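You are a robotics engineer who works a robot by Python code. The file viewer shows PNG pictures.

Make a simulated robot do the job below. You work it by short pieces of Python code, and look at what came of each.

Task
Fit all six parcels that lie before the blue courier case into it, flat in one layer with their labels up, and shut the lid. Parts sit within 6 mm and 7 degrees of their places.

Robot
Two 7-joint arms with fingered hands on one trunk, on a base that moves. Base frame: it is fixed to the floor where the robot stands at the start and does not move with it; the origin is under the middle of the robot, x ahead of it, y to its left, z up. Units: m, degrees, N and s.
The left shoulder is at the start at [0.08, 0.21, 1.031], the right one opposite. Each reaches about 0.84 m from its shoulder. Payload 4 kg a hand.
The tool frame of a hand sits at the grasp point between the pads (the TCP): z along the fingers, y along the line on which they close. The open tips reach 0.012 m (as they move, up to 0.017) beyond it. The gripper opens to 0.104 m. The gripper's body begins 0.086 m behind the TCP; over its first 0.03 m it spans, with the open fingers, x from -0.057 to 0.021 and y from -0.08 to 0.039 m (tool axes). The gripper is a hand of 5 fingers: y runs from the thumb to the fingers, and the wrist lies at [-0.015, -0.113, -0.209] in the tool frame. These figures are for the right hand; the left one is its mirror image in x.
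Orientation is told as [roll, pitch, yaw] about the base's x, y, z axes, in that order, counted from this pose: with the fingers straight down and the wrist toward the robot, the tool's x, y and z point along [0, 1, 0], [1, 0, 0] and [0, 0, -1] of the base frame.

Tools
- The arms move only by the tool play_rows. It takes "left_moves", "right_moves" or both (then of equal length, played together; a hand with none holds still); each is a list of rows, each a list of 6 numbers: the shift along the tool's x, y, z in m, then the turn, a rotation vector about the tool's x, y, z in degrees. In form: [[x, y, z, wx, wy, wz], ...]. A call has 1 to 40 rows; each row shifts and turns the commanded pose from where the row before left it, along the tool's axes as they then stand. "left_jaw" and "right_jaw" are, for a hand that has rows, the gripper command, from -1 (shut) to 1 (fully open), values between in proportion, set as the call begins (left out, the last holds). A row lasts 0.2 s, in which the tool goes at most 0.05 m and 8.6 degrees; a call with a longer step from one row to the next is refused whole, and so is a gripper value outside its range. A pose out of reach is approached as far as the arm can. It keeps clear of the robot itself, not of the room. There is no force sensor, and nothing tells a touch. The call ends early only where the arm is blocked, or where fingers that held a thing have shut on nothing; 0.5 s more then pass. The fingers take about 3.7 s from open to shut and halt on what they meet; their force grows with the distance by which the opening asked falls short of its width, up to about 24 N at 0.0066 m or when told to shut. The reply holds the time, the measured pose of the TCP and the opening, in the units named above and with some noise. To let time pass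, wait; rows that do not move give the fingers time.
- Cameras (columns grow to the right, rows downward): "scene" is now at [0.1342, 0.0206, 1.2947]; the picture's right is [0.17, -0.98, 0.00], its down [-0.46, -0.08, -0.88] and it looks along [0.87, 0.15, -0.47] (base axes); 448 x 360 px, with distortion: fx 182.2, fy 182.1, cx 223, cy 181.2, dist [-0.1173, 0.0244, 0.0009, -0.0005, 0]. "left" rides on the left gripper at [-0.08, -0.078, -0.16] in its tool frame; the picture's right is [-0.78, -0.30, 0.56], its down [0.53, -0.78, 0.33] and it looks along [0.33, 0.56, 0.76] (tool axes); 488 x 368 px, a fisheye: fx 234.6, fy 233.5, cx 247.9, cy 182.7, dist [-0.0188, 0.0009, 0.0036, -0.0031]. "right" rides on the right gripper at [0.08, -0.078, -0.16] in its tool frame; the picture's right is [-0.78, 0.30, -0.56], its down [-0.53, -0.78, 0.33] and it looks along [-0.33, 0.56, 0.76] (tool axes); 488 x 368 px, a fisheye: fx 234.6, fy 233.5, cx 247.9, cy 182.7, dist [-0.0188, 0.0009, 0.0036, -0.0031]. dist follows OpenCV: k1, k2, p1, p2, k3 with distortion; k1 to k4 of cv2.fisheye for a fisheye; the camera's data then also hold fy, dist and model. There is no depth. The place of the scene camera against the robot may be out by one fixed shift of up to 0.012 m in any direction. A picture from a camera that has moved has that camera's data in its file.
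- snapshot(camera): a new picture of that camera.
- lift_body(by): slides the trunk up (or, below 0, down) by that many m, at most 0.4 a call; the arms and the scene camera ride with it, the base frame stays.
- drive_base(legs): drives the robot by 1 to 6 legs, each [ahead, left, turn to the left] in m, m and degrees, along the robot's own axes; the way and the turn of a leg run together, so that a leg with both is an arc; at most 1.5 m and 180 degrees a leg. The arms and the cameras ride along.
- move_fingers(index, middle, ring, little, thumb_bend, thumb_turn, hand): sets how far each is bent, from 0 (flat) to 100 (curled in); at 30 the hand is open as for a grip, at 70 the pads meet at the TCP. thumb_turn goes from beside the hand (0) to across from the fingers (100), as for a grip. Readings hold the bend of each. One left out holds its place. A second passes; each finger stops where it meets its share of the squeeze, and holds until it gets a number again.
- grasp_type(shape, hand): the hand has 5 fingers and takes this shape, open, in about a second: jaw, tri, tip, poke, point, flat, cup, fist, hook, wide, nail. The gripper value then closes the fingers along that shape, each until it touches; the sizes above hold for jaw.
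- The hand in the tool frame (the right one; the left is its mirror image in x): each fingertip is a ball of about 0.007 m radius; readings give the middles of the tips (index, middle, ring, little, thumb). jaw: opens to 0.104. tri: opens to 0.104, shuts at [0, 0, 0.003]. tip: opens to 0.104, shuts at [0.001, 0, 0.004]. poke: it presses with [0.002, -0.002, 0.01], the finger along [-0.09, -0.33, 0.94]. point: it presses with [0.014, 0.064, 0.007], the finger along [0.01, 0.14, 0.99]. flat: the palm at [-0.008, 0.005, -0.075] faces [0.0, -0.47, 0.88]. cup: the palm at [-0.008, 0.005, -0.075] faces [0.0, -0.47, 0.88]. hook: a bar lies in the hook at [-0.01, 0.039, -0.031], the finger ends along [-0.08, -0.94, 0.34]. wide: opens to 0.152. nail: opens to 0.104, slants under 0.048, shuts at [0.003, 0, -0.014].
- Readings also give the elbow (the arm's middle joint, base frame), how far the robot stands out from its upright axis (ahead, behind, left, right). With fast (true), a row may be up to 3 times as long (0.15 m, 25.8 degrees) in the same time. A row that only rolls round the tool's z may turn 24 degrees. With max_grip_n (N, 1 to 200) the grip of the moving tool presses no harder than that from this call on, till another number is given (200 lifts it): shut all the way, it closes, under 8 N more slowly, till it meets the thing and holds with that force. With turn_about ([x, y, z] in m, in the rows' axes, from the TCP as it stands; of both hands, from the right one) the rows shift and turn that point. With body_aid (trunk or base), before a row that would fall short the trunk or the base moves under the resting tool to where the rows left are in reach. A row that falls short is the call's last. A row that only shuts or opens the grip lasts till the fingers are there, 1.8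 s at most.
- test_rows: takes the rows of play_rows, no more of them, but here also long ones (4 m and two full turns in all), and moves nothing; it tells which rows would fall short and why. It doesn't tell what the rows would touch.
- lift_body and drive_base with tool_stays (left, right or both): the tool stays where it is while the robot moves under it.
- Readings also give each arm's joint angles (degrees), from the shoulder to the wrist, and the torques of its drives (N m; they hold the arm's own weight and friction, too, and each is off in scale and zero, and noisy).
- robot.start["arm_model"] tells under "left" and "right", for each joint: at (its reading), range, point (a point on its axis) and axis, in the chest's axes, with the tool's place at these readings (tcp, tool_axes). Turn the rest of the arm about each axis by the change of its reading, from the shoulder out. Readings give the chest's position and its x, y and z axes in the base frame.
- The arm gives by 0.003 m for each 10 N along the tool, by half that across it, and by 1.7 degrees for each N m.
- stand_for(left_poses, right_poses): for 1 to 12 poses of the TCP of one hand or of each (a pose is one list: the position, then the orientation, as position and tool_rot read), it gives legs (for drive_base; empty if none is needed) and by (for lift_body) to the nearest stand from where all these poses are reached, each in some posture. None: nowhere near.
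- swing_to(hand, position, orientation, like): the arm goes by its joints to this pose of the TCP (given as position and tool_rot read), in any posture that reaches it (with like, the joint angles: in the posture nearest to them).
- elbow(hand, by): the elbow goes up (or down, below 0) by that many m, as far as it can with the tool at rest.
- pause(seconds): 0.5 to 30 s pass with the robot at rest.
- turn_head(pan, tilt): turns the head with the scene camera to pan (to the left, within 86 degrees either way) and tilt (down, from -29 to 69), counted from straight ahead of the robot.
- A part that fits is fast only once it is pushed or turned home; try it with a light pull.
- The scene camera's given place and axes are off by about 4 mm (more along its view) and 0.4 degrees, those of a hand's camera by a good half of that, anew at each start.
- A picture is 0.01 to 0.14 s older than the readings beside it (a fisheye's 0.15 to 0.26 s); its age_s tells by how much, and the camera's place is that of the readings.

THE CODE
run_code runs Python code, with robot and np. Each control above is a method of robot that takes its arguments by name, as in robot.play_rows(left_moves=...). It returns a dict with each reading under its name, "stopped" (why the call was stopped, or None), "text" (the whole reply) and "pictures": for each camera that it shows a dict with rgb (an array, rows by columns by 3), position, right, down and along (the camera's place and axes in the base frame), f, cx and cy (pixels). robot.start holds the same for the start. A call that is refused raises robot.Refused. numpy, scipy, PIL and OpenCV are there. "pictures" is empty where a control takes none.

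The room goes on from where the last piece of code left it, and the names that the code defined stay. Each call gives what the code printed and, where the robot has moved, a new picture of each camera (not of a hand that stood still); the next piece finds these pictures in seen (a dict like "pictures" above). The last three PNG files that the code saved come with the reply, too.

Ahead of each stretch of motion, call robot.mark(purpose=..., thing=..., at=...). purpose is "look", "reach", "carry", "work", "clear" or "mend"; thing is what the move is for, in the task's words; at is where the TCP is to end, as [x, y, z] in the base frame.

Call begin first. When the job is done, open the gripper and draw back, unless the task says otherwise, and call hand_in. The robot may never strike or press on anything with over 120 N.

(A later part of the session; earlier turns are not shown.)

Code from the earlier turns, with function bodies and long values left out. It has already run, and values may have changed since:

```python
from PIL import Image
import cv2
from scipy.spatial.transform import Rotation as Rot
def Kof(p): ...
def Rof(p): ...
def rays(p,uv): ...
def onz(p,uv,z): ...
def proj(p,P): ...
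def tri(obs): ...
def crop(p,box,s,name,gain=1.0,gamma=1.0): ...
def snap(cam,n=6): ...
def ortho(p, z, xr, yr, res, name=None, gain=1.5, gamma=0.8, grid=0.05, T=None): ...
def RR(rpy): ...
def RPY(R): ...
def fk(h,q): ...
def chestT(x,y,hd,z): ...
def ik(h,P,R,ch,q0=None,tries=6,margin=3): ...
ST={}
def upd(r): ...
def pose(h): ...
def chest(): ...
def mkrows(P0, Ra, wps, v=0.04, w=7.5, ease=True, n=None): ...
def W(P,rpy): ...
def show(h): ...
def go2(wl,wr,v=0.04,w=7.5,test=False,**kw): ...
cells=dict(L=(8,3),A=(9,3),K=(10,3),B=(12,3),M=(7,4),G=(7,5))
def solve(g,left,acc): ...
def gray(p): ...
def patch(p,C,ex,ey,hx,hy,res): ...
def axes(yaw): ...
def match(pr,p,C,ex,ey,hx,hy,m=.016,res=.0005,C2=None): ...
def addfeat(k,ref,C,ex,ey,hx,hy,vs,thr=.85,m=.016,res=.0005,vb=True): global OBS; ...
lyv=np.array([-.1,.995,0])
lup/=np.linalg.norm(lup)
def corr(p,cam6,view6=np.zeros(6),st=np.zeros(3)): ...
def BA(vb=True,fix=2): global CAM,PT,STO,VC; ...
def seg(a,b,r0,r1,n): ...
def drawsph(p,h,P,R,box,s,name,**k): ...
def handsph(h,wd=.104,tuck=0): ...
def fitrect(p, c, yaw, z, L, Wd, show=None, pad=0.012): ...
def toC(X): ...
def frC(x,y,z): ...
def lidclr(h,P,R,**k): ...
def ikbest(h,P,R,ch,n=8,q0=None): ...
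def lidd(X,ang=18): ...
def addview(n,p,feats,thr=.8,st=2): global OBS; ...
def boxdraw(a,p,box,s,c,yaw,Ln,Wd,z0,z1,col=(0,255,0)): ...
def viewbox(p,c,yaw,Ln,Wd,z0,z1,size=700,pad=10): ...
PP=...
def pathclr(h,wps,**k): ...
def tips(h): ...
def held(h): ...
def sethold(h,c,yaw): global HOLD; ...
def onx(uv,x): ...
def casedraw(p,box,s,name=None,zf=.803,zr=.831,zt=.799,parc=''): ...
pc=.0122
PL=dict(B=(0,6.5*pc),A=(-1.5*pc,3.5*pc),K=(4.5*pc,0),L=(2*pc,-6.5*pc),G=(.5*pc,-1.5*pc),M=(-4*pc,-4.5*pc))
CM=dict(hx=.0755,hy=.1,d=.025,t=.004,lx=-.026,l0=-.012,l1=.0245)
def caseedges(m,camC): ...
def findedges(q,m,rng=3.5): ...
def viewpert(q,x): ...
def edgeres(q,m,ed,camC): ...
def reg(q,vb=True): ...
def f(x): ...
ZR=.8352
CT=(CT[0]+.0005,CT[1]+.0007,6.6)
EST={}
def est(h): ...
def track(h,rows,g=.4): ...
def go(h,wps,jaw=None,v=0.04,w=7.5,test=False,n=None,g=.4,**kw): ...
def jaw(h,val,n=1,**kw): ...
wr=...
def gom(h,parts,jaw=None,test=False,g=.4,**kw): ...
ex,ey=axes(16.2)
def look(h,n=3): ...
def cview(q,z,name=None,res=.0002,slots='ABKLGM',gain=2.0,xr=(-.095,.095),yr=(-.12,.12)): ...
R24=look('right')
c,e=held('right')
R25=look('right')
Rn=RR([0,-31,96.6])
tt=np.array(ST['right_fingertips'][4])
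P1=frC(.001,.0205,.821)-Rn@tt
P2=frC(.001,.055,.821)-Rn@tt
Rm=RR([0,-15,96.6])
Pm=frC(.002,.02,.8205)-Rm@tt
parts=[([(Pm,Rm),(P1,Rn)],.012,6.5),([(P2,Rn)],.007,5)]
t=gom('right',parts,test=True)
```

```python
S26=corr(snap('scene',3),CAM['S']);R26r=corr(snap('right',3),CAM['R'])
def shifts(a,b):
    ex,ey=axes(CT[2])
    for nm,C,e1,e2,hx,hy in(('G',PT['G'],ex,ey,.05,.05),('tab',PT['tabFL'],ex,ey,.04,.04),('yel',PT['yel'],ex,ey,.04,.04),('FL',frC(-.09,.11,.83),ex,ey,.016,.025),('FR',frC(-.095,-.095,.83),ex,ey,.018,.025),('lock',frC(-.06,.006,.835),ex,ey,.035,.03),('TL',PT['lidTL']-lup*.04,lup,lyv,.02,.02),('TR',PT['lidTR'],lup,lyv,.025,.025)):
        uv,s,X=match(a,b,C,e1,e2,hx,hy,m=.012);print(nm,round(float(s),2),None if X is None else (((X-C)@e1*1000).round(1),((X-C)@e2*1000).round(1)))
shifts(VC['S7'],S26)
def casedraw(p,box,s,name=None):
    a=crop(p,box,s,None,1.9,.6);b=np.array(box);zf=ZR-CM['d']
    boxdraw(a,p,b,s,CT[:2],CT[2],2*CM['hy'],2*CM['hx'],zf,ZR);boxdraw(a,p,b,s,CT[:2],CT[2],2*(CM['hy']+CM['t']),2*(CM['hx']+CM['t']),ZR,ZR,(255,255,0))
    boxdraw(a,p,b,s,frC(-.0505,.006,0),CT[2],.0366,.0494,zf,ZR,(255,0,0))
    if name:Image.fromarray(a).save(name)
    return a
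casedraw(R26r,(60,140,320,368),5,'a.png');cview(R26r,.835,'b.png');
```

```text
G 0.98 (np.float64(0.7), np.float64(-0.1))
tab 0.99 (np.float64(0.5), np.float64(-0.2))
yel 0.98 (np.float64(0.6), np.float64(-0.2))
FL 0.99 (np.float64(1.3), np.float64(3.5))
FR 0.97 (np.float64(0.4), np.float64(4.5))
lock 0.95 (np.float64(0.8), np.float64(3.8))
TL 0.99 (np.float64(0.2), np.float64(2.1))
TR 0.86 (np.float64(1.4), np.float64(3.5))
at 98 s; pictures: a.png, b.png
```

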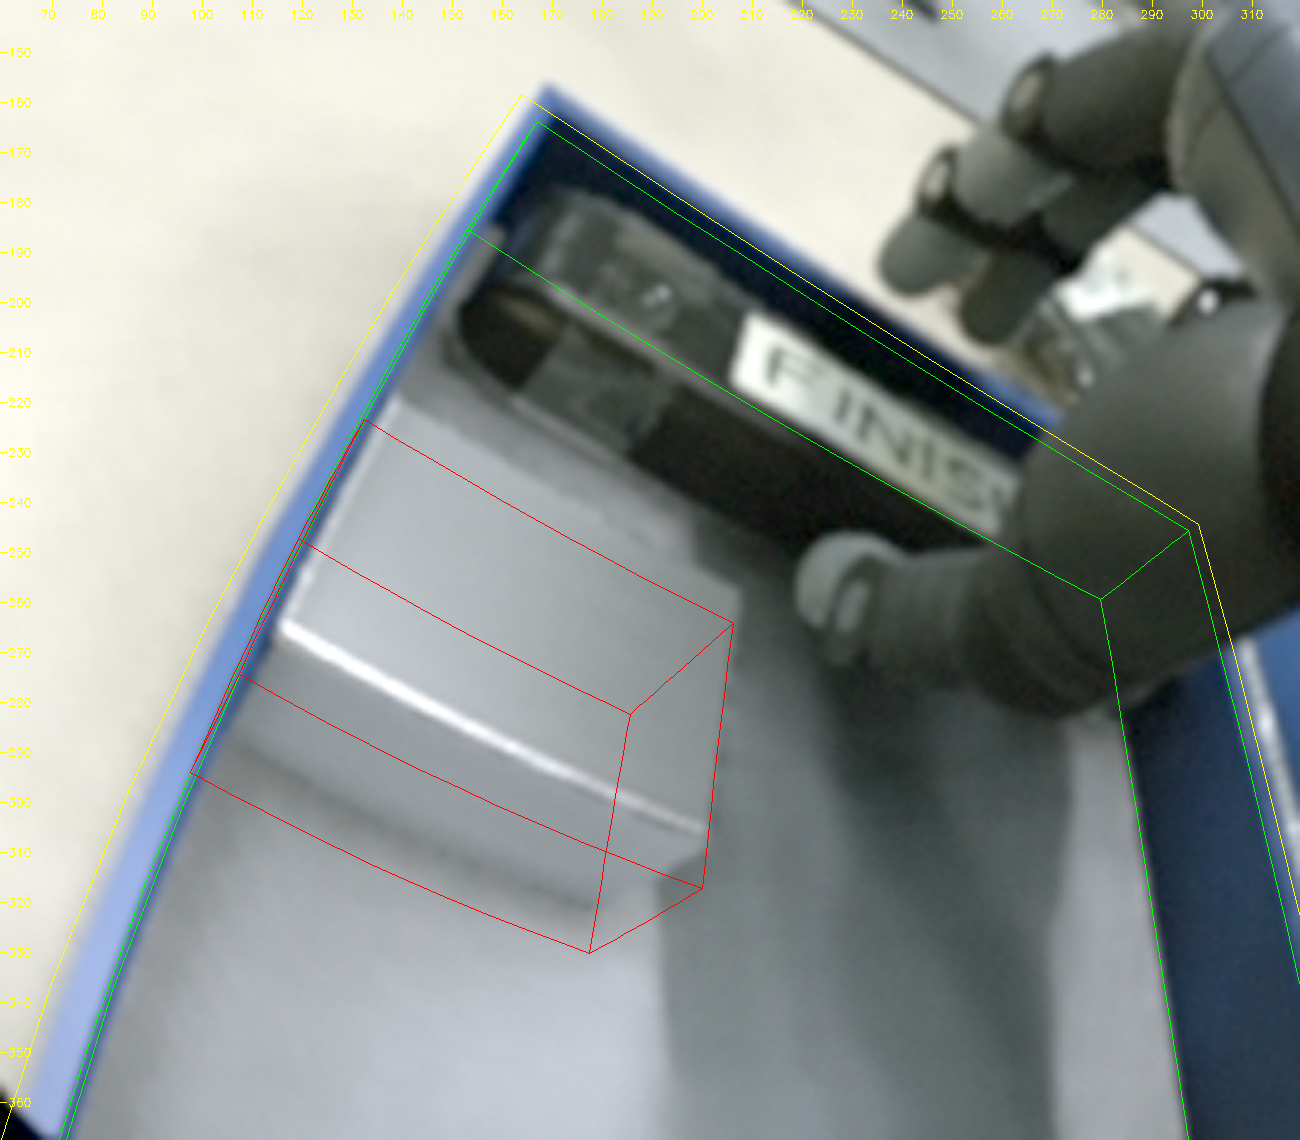

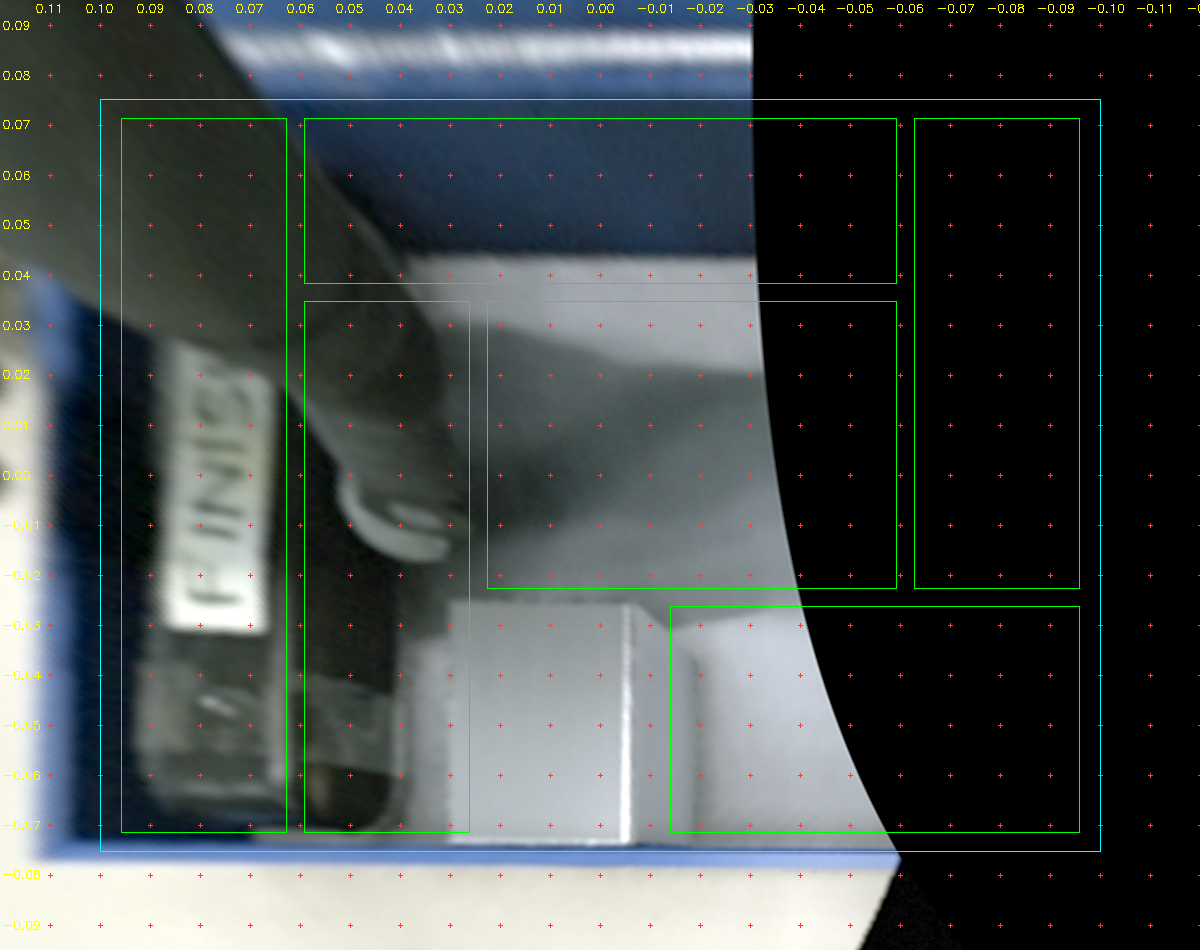

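```python
CT=(*frC(.0004,.004,0)[:2],6.3);ex,ey=axes(CT[2]);P,R=est('right')
go('right',[(P+ey*.0072+ex*.002,R)],v=.004)
R27=look('right');Image.fromarray(np.hstack([cview(R27,z,None,yr=(-.03,.12)) for z in(.833,.812)])).save('a.png');print(toC(tips('right')+R27['sh'])[[0,1,4]])
L27=corr(snap('left',3),CAM['L']);ortho(L27,.823,(.86,1.06),(.4,.7),.00025,'b.png',1.9,.6,.01);
```

```text
right stopped: None [0.752, 0.5403, 0.8367] [0.0, -30.7, 96.5] w 0.0412 q [29.1, 11.3, -61.3, 85.3, 71.8, -55.1, -72.5] bend [53.0, 53.0, 95.0, 96.0, 55.0, 100.0] tq [0.47, 4.68, -0.26, 6.57, 1.12, 0.45, -0.07]
  read-cmd mm [ 0.1 -0.9 -0.9]
reg {'fb': 9, 'if': 13, 'ol': 15} rms 0.3 true-minus-read(mm, case axes) [-0.  -2.9  0.4]
[[-0.0075  0.1049  0.8482]
 [ 0.0097  0.1043  0.8478]
 [ 0.0025  0.0546  0.8204]]
at 99 s; pictures: scene, right, a.png, b.png
```

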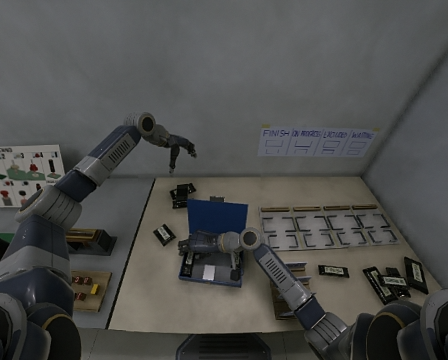

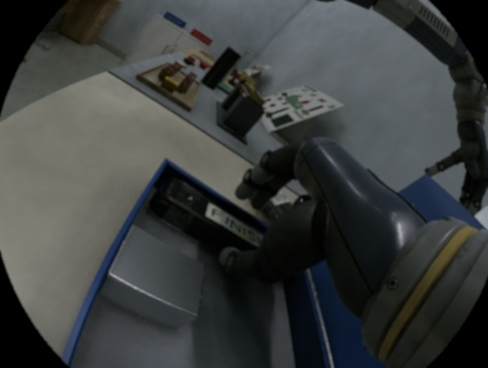

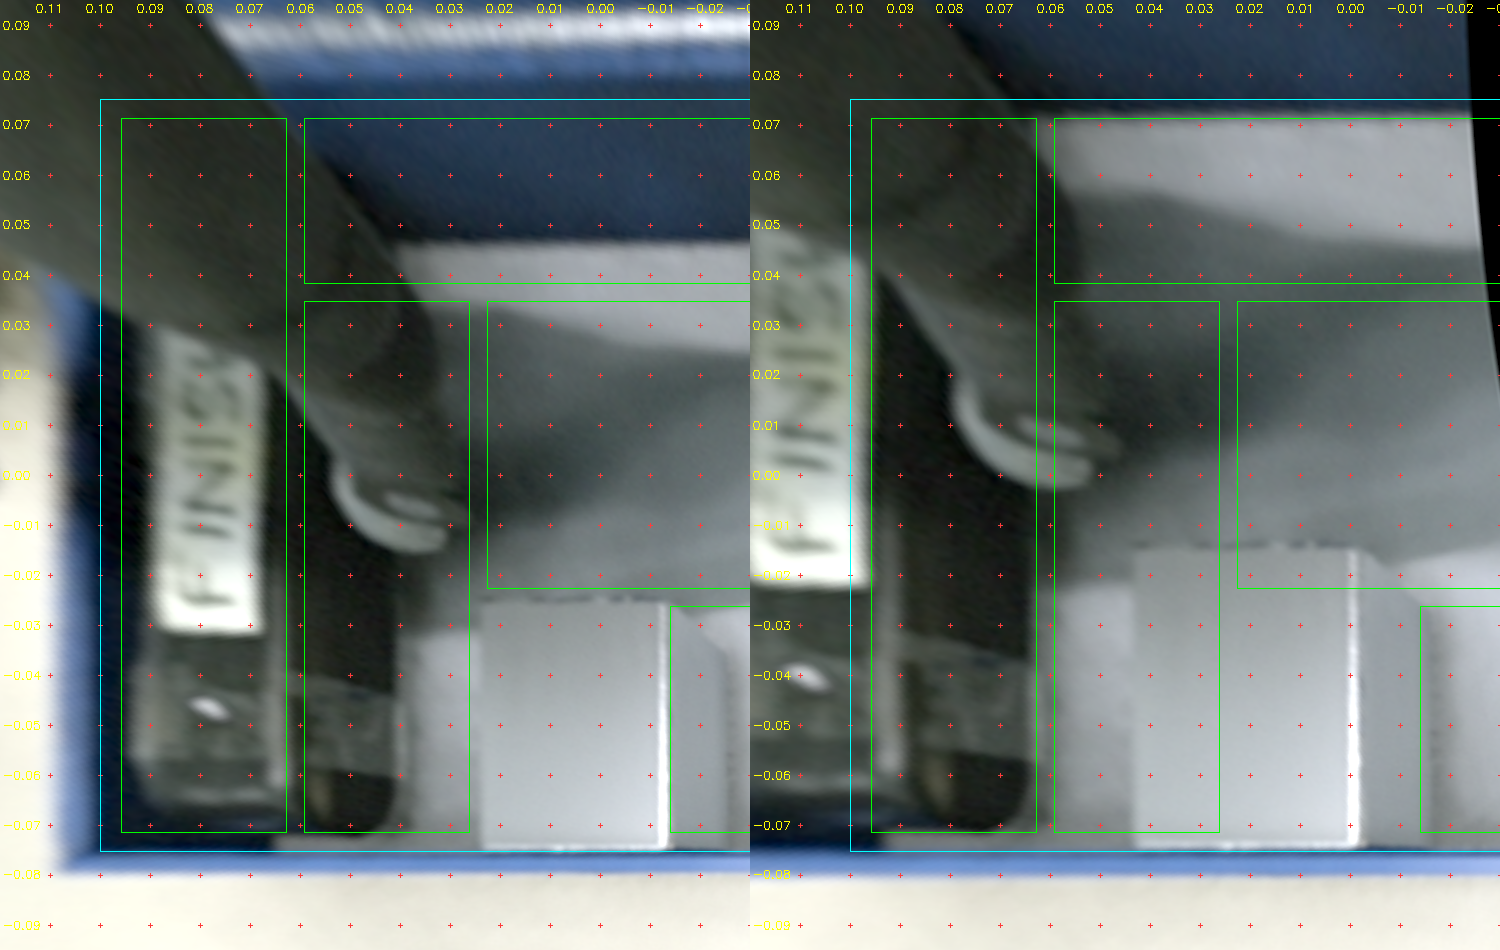

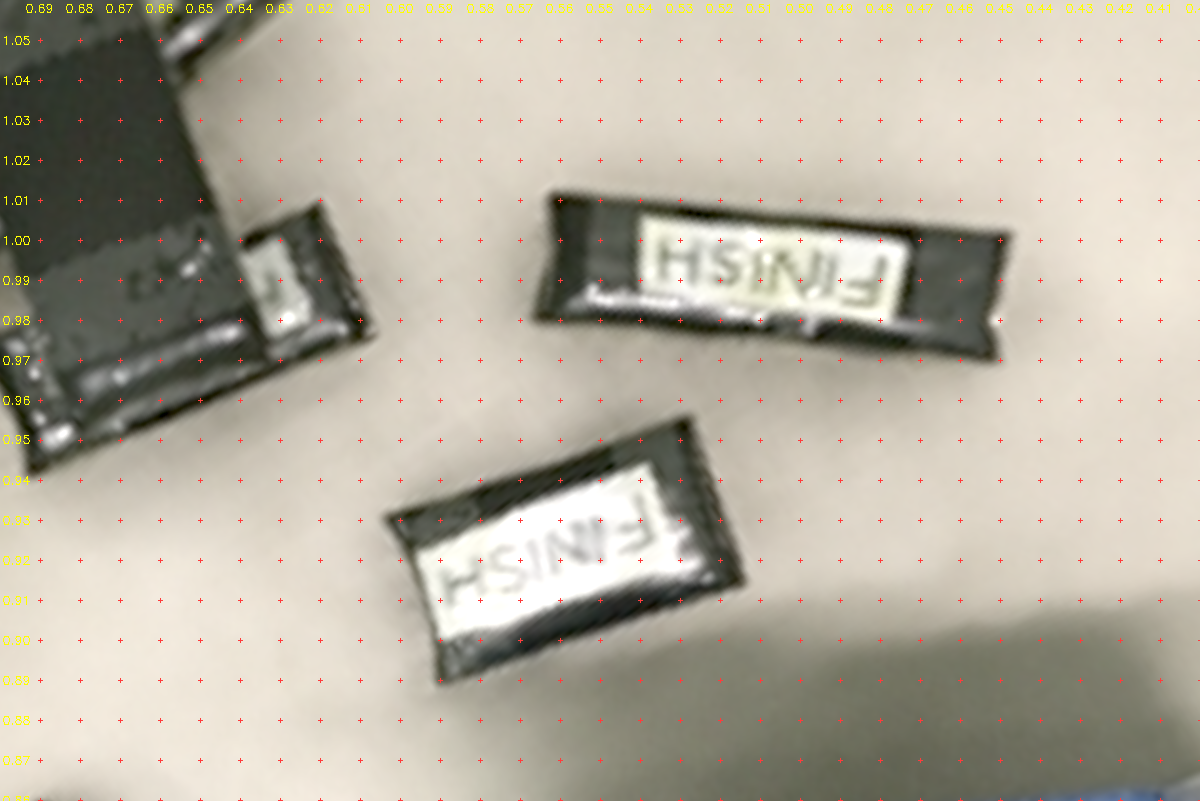

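```python
PP['K']=([.992,.5045],-5.3,.117,.032)
def elbows(h,P,R,ch,sw):
    c,C=ch;sg=1 if h=='left' else -1;S=c+C@np.array([.078,.21*sg,0]);Wp=P+R@np.array([.015*sg,-.113,-.209])
    d=np.linalg.norm(Wp-S);u=(Wp-S)/d;rr=np.sqrt(max(0,.3005**2-d*d/4));dn=np.array([0,0,-1.]);dn-=u*(dn@u);dn/=np.linalg.norm(dn);ot=np.cross(u,dn)*sg
    return Wp,(S+Wp)/2+rr*(np.cos(np.radians(sw))*dn+np.sin(np.radians(sw))*ot),d
def foreclr(h,P,R,ch,sw):
    Wp,E,d=elbows(h,P,R,ch,sw);return round((lidd(np.linspace(Wp,E,20)[2:]).min()-.04)*1000)
ch=chest();P,R=pose('left');print(ST['left_elbow'],[(s,elbows('left',P,R,ch,s)[1]) for s in(40,60,80)])
for x,y in((.992,.5045),(1.02,.51),(1.04,.52),(1.06,.53)):
  for pit,ro in((0,0),(4,-5),(8,-10),(12,-12)):
    print(x,y,'pitch',pit,'roll',ro,[(yw,lidclr('left',np.array([x,y,.817]),RR([ro,pit,yw]),wd=.045,tuck=2)[0],foreclr('left',np.array([x,y,.817]),RR([ro,pit,yw]),ch,50),round(elbows('left',np.array([x,y,.817]),RR([ro,pit,yw]),ch,50)[2]*100)) for yw in(-5,-20,-35,-50,-65,-80)])
```

```text
[0.6383, 0.7782, 1.1623] [(40, array([0.6508, 0.7355, 1.1014])), (60, array([0.6409, 0.7714, 1.1458])), (80, array([0.6358, 0.7905, 1.2001]))]
0.992 0.5045 pitch 0 roll 0 [(-5, -20, 6, 49), (-20, -18, 2, 49), (-35, -13, 3, 51), (-50, -15, 17, 53), (-65, -23, 29, 56), (-80, -10, 38, 59)]
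0.992 0.5045 pitch 4 roll -5 [(-5, -8, 5, 50), (-20, -20, 6, 51), (-35, -23, 14, 53), (-50, -13, 26, 55), (-65, -4, 35, 58), (-80, 9, 49, 60)]
0.992 0.5045 pitch 8 roll -10 [(-5, 5, 8, 51), (-20, -4, 14, 53), (-35, -7, 24, 55), (-50, -3, 33, 57), (-65, 15, 43, 60), (-80, 28, 54, 62)]
0.992 0.5045 pitch 12 roll -12 [(-5, 20, 14, 53), (-20, 12, 21, 54), (-35, 9, 29, 56), (-50, 10, 38, 59), (-65, 18, 53, 61), (-80, 32, 58, 63)]
1.02 0.51 pitch 0 roll 0 [(-5, -10, 0, 51), (-20, -7, 2, 52), (-35, -12, 11, 54), (-50, -9, 26, 56), (-65, 1, 38, 59), (-80, 19, 51, 61)]
1.02 0.51 pitch 4 roll -5 [(-5, 12, 7, 52), (-20, 7, 12, 54), (-35, 2, 23, 56), (-50, 7, 35, 58), (-65, 21, 50, 60), (-80, 36, 56, 63)]
1.02 0.51 pitch 8 roll -10 [(-5, 29, 13, 54), (-20, 25, 22, 55), (-35, 22, 33, 58), (-50, 25, 47, 60), (-65, 39, 56, 62), (-80, 54, 61, 65)]
1.02 0.51 pitch 12 roll -12 [(-5, 43, 20, 55), (-20, 40, 30, 57), (-35, 37, 40, 59), (-50, 38, 55, 61), (-65, 45, 60, 63), (-80, 58, 65, 65)]
1.04 0.52 pitch 0 roll 0 [(-5, 7, 3, 53), (-20, 13, 7, 54), (-35, 8, 20, 56), (-50, 12, 35, 58), (-65, 22, 50, 60), (-80, 40, 58, 63)]
1.04 0.52 pitch 4 roll -5 [(-5, 29, 11, 54), (-20, 27, 20, 56), (-35, 23, 33, 58), (-50, 29, 46, 60), (-65, 42, 57, 62), (-80, 57, 63, 65)]
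1.04 0.52 pitch 8 roll -10 [(-5, 46, 20, 56), (-20, 46, 31, 57), (-35, 43, 44, 60), (-50, 47, 57, 62), (-65, 61, 62, 64), (-80, 75, 67, 67)]
1.04 0.52 pitch 12 roll -12 [(-5, 61, 29, 57), (-20, 61, 40, 59), (-35, 58, 55, 61), (-50, 59, 61, 63), (-65, 67, 66, 65), (-80, 81, 70, 67)]
1.06 0.53 pitch 0 roll 0 [(-5, 27, 7, 55), (-20, 33, 15, 56), (-35, 28, 30, 57), (-50, 33, 45, 60), (-65, 43, 58, 62), (-80, 61, 65, 65)]
1.06 0.53 pitch 4 roll -5 [(-5, 47, 17, 56), (-20, 48, 29, 57), (-35, 44, 43, 59), (-50, 52, 57, 62), (-65, 62, 64, 64), (-80, 77, 69, 67)]
1.06 0.53 pitch 8 roll -10 [(-5, 64, 29, 58), (-20, 67, 42, 59), (-35, 64, 57, 62), (-50, 70, 64, 64), (-65, 83, 69, 66), (-80, 95, 72, 69)]
1.06 0.53 pitch 12 roll -12 [(-5, 80, 39, 59), (-20, 82, 55, 61), (-35, 79, 62, 63), (-50, 81, 67, 65), (-65, 90, 71, 67), (-80, 103, 74, 69)]
at 99 s; pictures: none, as the robot has not moved
```

```python
robot.mark(purpose="clear",thing="longest parcel in the case",at=[.752,.54,.887])
r=upd(robot.lift_body(by=.05));EST.clear();show('right');show('left')
robot.mark(purpose="reach",thing="114 mm parcel behind the lid (left hand), 105 mm parcel (right hand)",at=[.992,.5045,.82])
r=upd(robot.grasp_type(shape='tri',hand='left'));print(ST['left_fingertips'])
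def go2(wl,wr,v=0.04,w=7.5,test=False,**kw):
    n=max(len(mkrows(*est('left'),wl,v,w)),len(mkrows(*est('right'),wr,v,w)))
    a=dict(left_moves=mkrows(*est('left'),wl,v,w,n=n),right_moves=mkrows(*est('right'),wr,v,w,n=n))
    if test: return robot.test_rows(**a)['text']
    r=upd(robot.play_rows(**a,**kw))
    for h in('left','right'):show(h);track(h,a[h+'_moves'])
    return r
wl=[W([1.005,.53,.93],[-8,13,-8]),W([.992,.5045,.858],[-9,13,-5.3])]
wr=[W([.765,.45,.91],[0,-15,88]),W([.81,.27,.915],[0,0,55]),W([.85,.13,.90],[0,5,25]),W([.803,.031,.862],[0,0,3.5])]
print(pathclr('left',wl,wd=.07,tuck=2),pathclr('right',wr,wd=.06,tuck=2));t=go2(wl,wr,test=True);print(t)
if t.startswith('every'):
    go2(wl,wr,left_jaw=-.1,right_jaw=.05);print(ST['left_elbow'],ST['right_elbow'],ST['left_fingertips'])
    L28=corr(snap('left',3),CAM['L']);R28=corr(snap('right',3),CAM['R']);S28=corr(snap('scene',3),CAM['S'])
    Image.fromarray(np.vstack([ortho(L28,.815,(-.05,.04),(-.1,.1),.0002,None,2,.6,.01,(*PP['K'][0],PP['K'][1])),ortho(R28,.815,(-.04,.04),(-.1,.1),.0002,None,2,.6,.01,(*PP['A'][0],PP['A'][1]))])).save('a.png')
    cview(reg(S28),.828,'b.png',res=.0003)
```

```text
right stopped: None [0.7514, 0.5412, 0.8866] [0.0, -30.8, 96.5] w 0.0395 q [30.2, 12.0, -63.2, 85.2, 72.5, -54.4, -72.2] bend [53.0, 53.0, 95.0, 96.0, 56.0, 100.0] tq [0.22, 6.05, 0.18, 6.49, 1.04, 0.29, -0.09]
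left stopped: None [1.0198, 0.6389, 1.068] [0.1, 0.0, -25.0] w 0.1034 q [30.7, 78.4, -69.6, 59.9, 77.9, -65.1, -14.3] bend [30.0, 30.0, 30.0, 30.0, 30.0, 97.0] tq [-0.59, 15.7, 5.38, 1.88, 0.18, 0.74, -0.1]
[[-0.0091, 0.0587, 0.0031], [0.0087, 0.0585, 0.0044], [0.0246, -0.0072, -0.0522], [0.0369, -0.0082, -0.057], [0.0005, -0.0598, 0.002]]
(41, [-0.084, -0.085, -0.169]) (27, [-0.048, 0.03, -0.025])
every row is in reach
left fingertips at the last pose, as now bent (base frame): [[1.046, 0.491, 0.844], [1.048, 0.508, 0.84], [0.998, 0.537, 0.907], [0.998, 0.55, 0.909], [0.932, 0.51, 0.87]]
right fingertips at the last pose, as now bent (base frame): [[0.831, 0.042, 0.857], [0.832, 0.024, 0.857], [0.798, 0.006, 0.916], [0.798, -0.006, 0.923], [0.776, 0.03, 0.857]]
left stopped: None [0.9921, 0.5057, 0.8585] [-9.1, 12.9, -5.6] w 0.046 q [12.8, 61.4, -80.1, 49.5, 61.1, -53.3, 22.7] bend [52.0, 52.0, 95.0, 96.0, 52.0, 100.0] tq [-1.25, 13.99, 4.88, 2.79, -0.07, 0.62, -0.11]
  read-cmd mm [0.1 1.2 0.5]
right stopped: None [0.8049, 0.0306, 0.8621] [0.0, 0.2, 3.6] w 0.0525 q [79.2, -11.7, -19.5, 112.9, 24.7, -78.2, -51.3] bend [49.0, 49.0, 95.0, 96.0, 51.0, 100.0] tq [0.5, 2.55, -1.18, 6.03, 0.81, 0.59, -0.09]
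  read-cmd mm [ 1.9 -0.4  0.1]
[0.6683, 0.6956, 1.1348] [0.4957, 0.2249, 0.9912] [[-0.009, 0.03, 0.0031], [0.0078, 0.0304, 0.0041], [0.0247, -0.0063, -0.0554], [0.0371, -0.0083, -0.0626], [0.0002, -0.0314, 0.0023]]
reg {'fb': 17, 'fl': 11, 'ol': 19, 'or': 3} rms 0.32 true-minus-read(mm, case axes) [0.7 0.9 2.9]
at 106 s; pictures: scene, right, left, a.png, b.png
```

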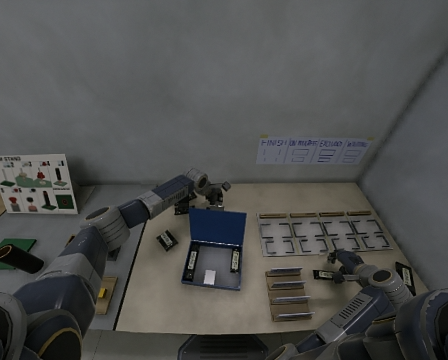

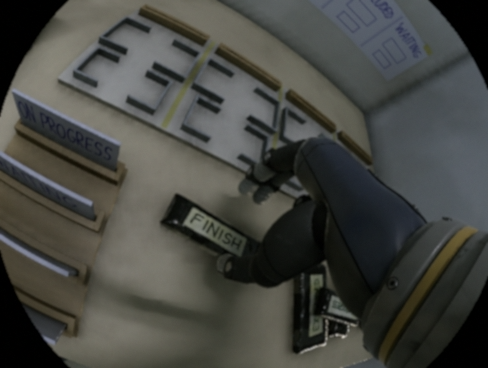

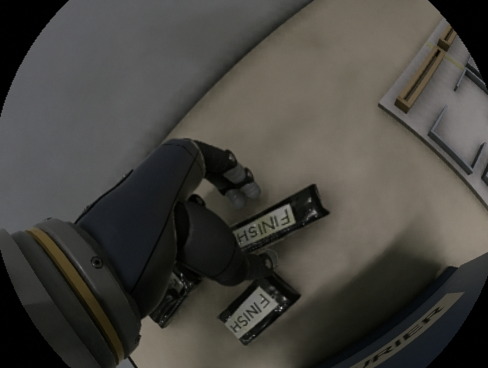

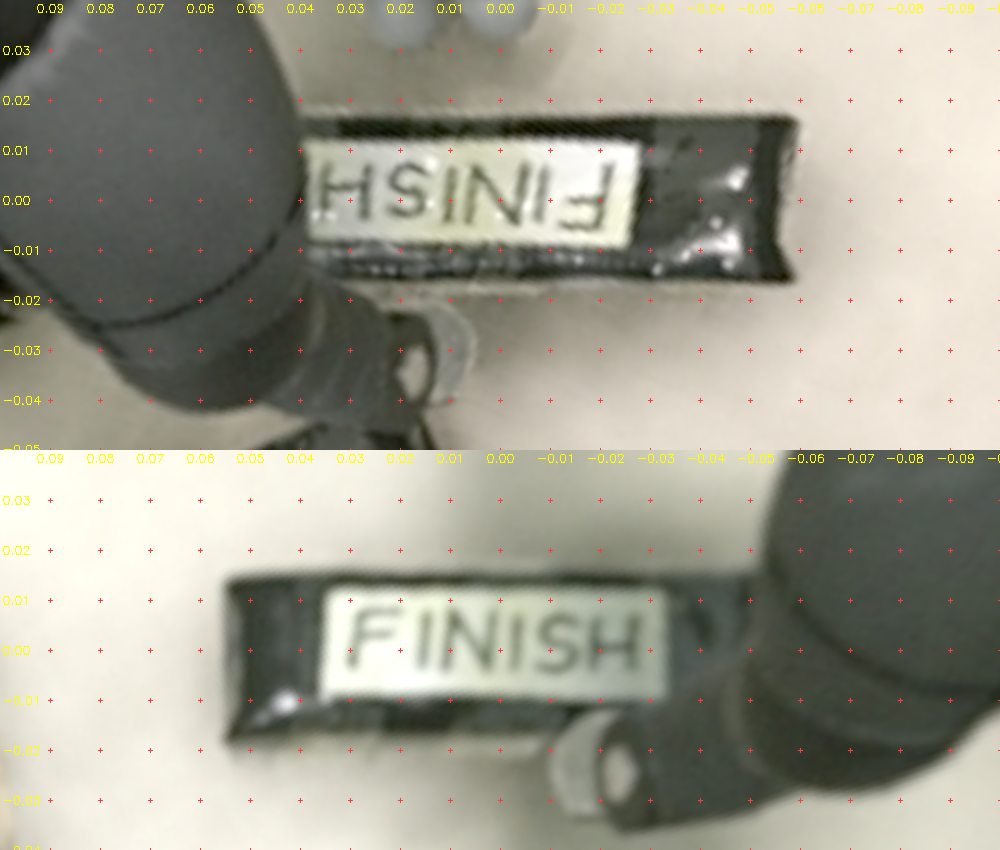

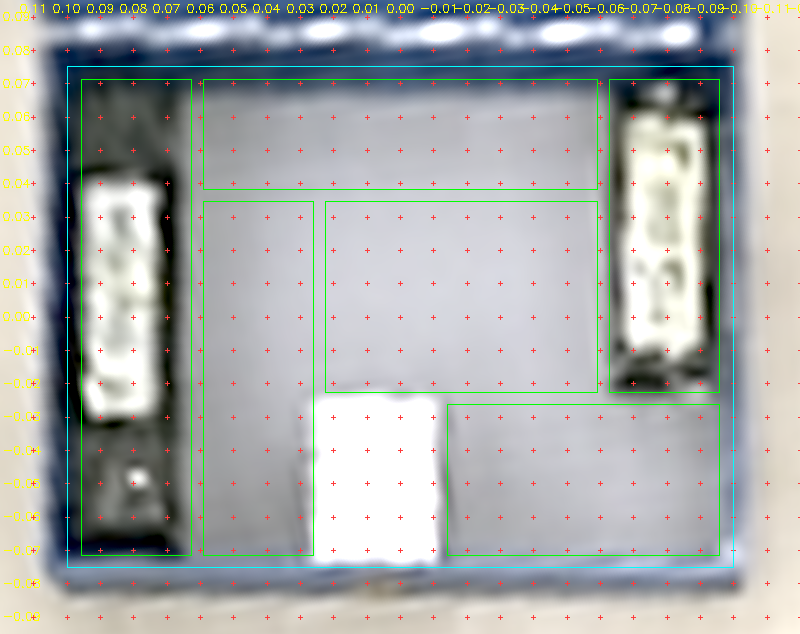

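```python
def lowW(x,y,rpy,zt=.8112,tip=np.array([.0078,.028,.0041])):
    R=RR(rpy);return (np.array([x,y,zt-(R@tip)[2]]),R)
w0=[lowW(.993,.5045,[-9,10.5,-5.3])];w1=[lowW(1.003,.5036,[-8,7.5,-5.3]),lowW(1.022,.5018,[-6,4.5,-5.3]),lowW(1.058,.4985,[-2,2,-5.3])]
ch=chest();print([(lidclr('left',P,R,wd=.045,tuck=2),foreclr('left',P,R,ch,45),P[2].round(4)) for P,R in w0+w1])
t=gom('left',[(w0,.012,3),(w1,.009,3)],test=True);print(t)
```

```text
[((14, [-0.084, -0.085, -0.169]), 21, np.float64(0.8215)), ((12, [-0.084, -0.085, -0.169]), 17, np.float64(0.82)), ((12, [0.015, -0.113, -0.209]), 14, np.float64(0.8183)), ((20, [0.015, -0.113, -0.209]), 13, np.float64(0.8165))]
every row is in reach
left fingertips at the last pose, as now bent (base frame): [[1.086, 0.487, 0.812], [1.087, 0.503, 0.811], [1.054, 0.526, 0.871], [1.055, 0.538, 0.878], [1.026, 0.501, 0.815]]
at 106 s; pictures: scene
```

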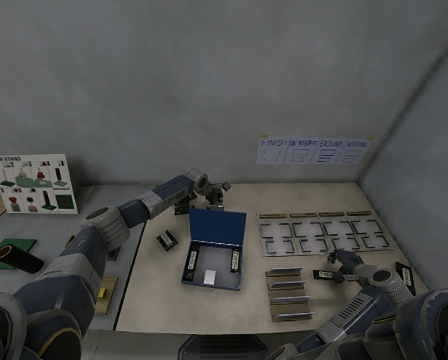

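```python
robot.mark(purpose="work",thing="114 mm parcel, slid clear of the lid for a square grip",at=[1.058,.4985,.8165])
gom('left',[(w0,.012,3),(w1,.009,3)],jaw=-.18,max_grip_n=9);print(tips('left')[[0,1,4]],ST['left_elbow'])
L29=corr(snap('left',3),CAM['L']);P,R=pose('left')
ortho(L29,.815,(-.05,.05),(-.1,.1),.0002,'a.png',2,.6,.01,(P[0],P[1],ST['left_tool_rot'][2]));
```

```text
left stopped: None [1.0586, 0.4987, 0.8176] [-1.7, 2.1, -5.2] w 0.0427 q [-1.1, 60.6, -79.6, 28.8, 55.7, -35.1, 20.8] bend [53.0, 54.0, 95.0, 96.0, 53.0, 100.0] tq [-0.71, 15.85, 2.68, 2.58, -0.24, 0.74, -0.12]
  read-cmd mm [0.6 0.2 1.1]
[[1.0852 0.4867 0.8134]
 [1.0875 0.5037 0.8118]
 [1.029  0.5013 0.8149]] [0.6883, 0.6375, 1.1295]
at 109 s; pictures: scene, left, a.png
```

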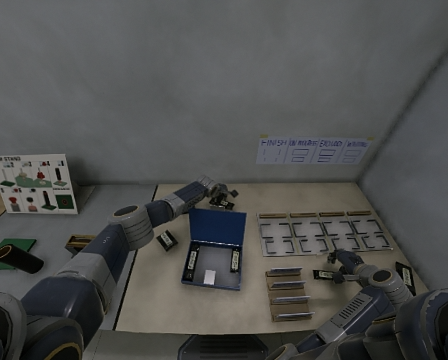

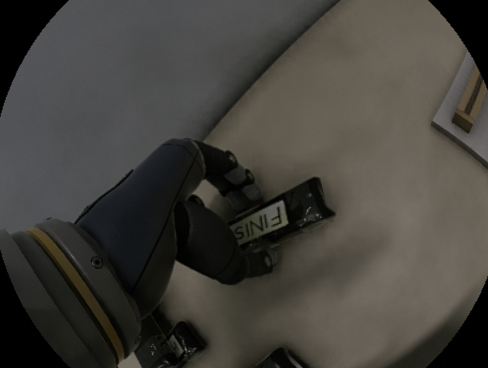

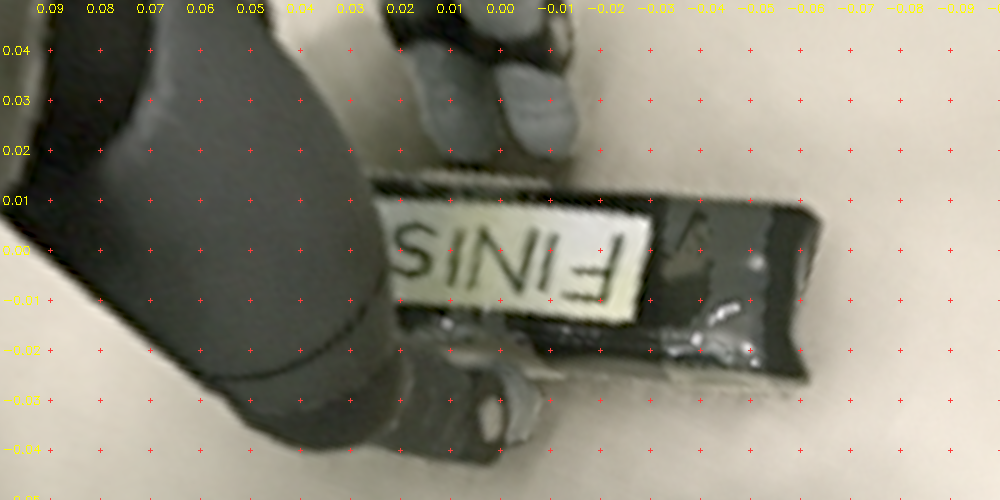

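```python
ex,ey=axes(-5.2);P,R=est('left');T=P-ex*.004-ey*.003;T[2]=.816
go('left',[W(T,[-1,1.5,-9])],n=1)
jaw('left',-1,2,max_grip_n=9);print(tips('left')[[0,1,4]])
L30=corr(snap('left',3),CAM['L']);P,R=pose('left')
ortho(L30,.815,(-.05,.05),(-.1,.1),.0002,'a.png',2,.6,.01,(P[0],P[1],ST['left_tool_rot'][2]));
def pathall(h,wps,Ln,Wd,sw=30,**k):
    P,R=est(h);o=[];f=[];b=[];ch=chest()
    pts=np.array([[i*Ln/2,j*Wd/2,z] for i in np.linspace(-1,1,7) for j in(-1,1) for z in(-.01,.014)])
    for r in mkrows(P,R,wps,.012,3):
        P=P+R@np.array(r[:3]);R=R@Rot.from_rotvec(r[3:],degrees=True).as_matrix();o.append(lidclr(h,P,R,**k));f.append(foreclr(h,P,R,ch,sw));b.append(lidd(pts@R.T+P).min())
    return min(o),min(f),round(min(b)*1000)
wa=[W([1.055,.497,.845],[-1,1.5,-9])]
wb=[W([1.04,.55,.95],[0,1,-7]),W([.97,.58,1.02],[0,0,-4]),W([.89,.58,1.035],[0,0,0]),W([.81,.53,1.02],[0,0,4]),W(frC(.012,.01,.92),[0,0,6.3]),W(frC(.016,.0,.856),[0,0,6.3])]
print(pathall('left',wa+wb,.117,.033,wd=.04,tuck=2));print(gom('left',[(wa,.009,3),(wb,.03,7)],test=True))
```

```text
left stopped: None [1.0534, 0.4964, 0.8154] [-1.0, 1.4, -9.1] w 0.0427 q [0.5, 59.8, -79.9, 31.2, 56.0, -34.4, 16.6] bend [53.0, 54.0, 95.0, 96.0, 53.0, 100.0] tq [-1.66, 16.18, 3.33, 2.25, -0.06, 0.91, -0.18]
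  read-cmd mm [-0.6  0.4 -0.6]
left stopped: None [1.0535, 0.4959, 0.8156] [-0.9, 1.4, -9.2] w 0.0283 q [0.5, 59.8, -79.9, 31.2, 56.1, -34.4, 16.5] bend [59.0, 59.0, 99.0, 100.0, 58.0, 100.0] tq [-0.79, 16.06, 2.89, 2.22, -0.15, 0.74, -0.1]
[[-0.0077, 0.0212, 0.0036], [0.0095, 0.0211, 0.0042], [0.025, -0.0065, -0.0608], [0.0357, -0.0076, -0.0674], [-0.0001, -0.024, 0.003]]
  read-cmd mm [-0.3 -0.2 -0.2]
[[1.0731 0.4849 0.8116]
 [1.0757 0.5019 0.8107]
 [1.0297 0.4996 0.8132]]
((19, [0.015, -0.113, -0.209]), 11, 11)
every row is in reach
left fingertips at the last pose, as now bent (base frame): [[0.795, 0.455, 0.852], [0.794, 0.472, 0.852], [0.764, 0.485, 0.917], [0.762, 0.495, 0.923], [0.75, 0.458, 0.853]]
at 111 s; pictures: scene, left, a.png
```

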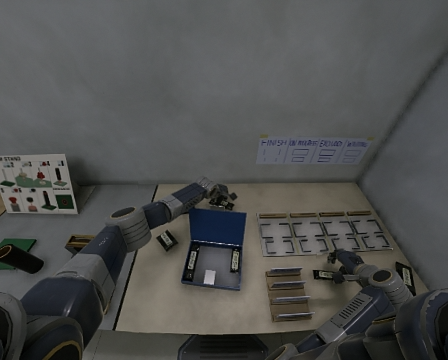

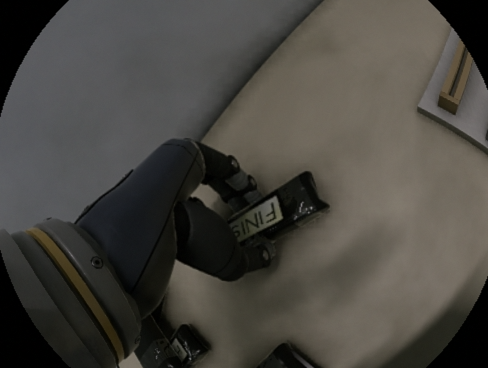

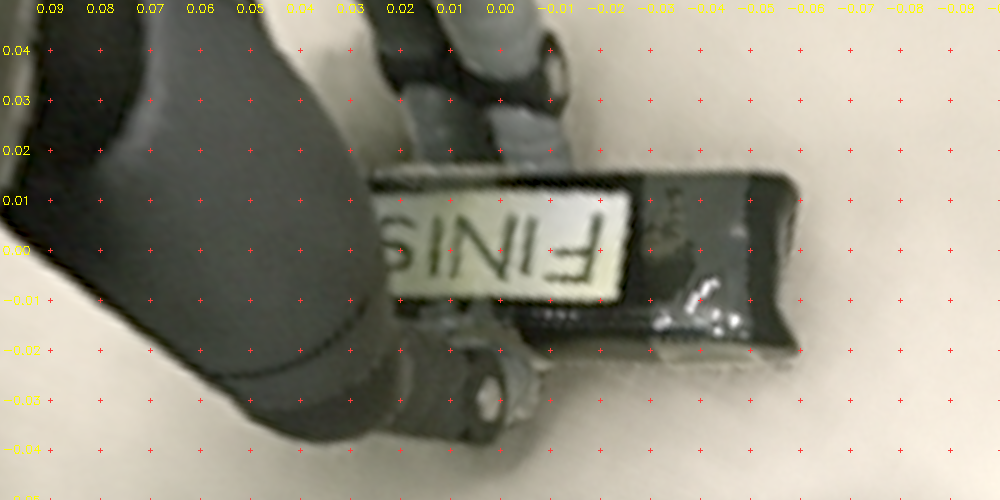

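```python
ex,ey=axes(-9.2);P,R=pose('left');sethold('left',np.r_[P[:2],.813]-ex*.002-ey*.001,-9.2)
robot.mark(purpose="carry",thing="114 mm parcel to the back wall of the case",at=list(map(float,frC(.02,.001,.821))))
wb=[W([1.045,.54,.95],[0,1,-7]),W([.98,.56,1.035],[0,0,-4]),W([.89,.555,1.055],[0,0,0]),W([.81,.52,1.03],[0,0,4]),W(frC(.012,.01,.92),[0,0,6.3]),W(frC(.019,.001,.856),[-1,1,6.3])]
print(pathall('left',wa+wb,.117,.033,wd=.04,tuck=2))
gom('left',[(wa,.009,3),(wb,.032,7)]);print(ST['left_fingertips'],ST['left_elbow'])
L31=look('left');c,e=held('left');print(toC(c+L31['sh']),e)
cview(L31,c[2]+L31['sh'][2],'a.png');cview(L31,.82,'b.png');casedraw(L31,(150,60,488,368),4,'c.png');
```

```text
[-0.001  -0.0019  0.0027]
((19, [0.015, -0.113, -0.209]), 11, 27)
left stopped: None [0.7767, 0.4622, 0.8554] [-0.9, 1.3, 6.2] w 0.0269 q [36.1, 50.9, -117.0, 107.0, 8.2, -74.9, 85.7] bend [59.0, 59.0, 100.0, 100.0, 59.0, 100.0] tq [-0.85, 7.8, 4.04, 4.35, -0.89, 0.03, -0.11]
  read-cmd mm [-1.   0.  -0.6]
[[-0.0088, 0.0217, 0.0045], [0.0078, 0.0213, 0.0043], [0.025, -0.0046, -0.0661], [0.0373, -0.0055, -0.0704], [0.0013, -0.0238, 0.0031]] [0.5825, 0.7536, 1.0996]
reg {'fb': 9, 'of': 22, 'ol': 14, 'or': 22} rms 0.14 true-minus-read(mm, case axes) [-0.   0.5  3.3]
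[[0.0159 0.0006 0.8561]] [-0.  -0.1  6.2]
at 116 s; pictures: scene, left, a.png, b.png, c.png
```

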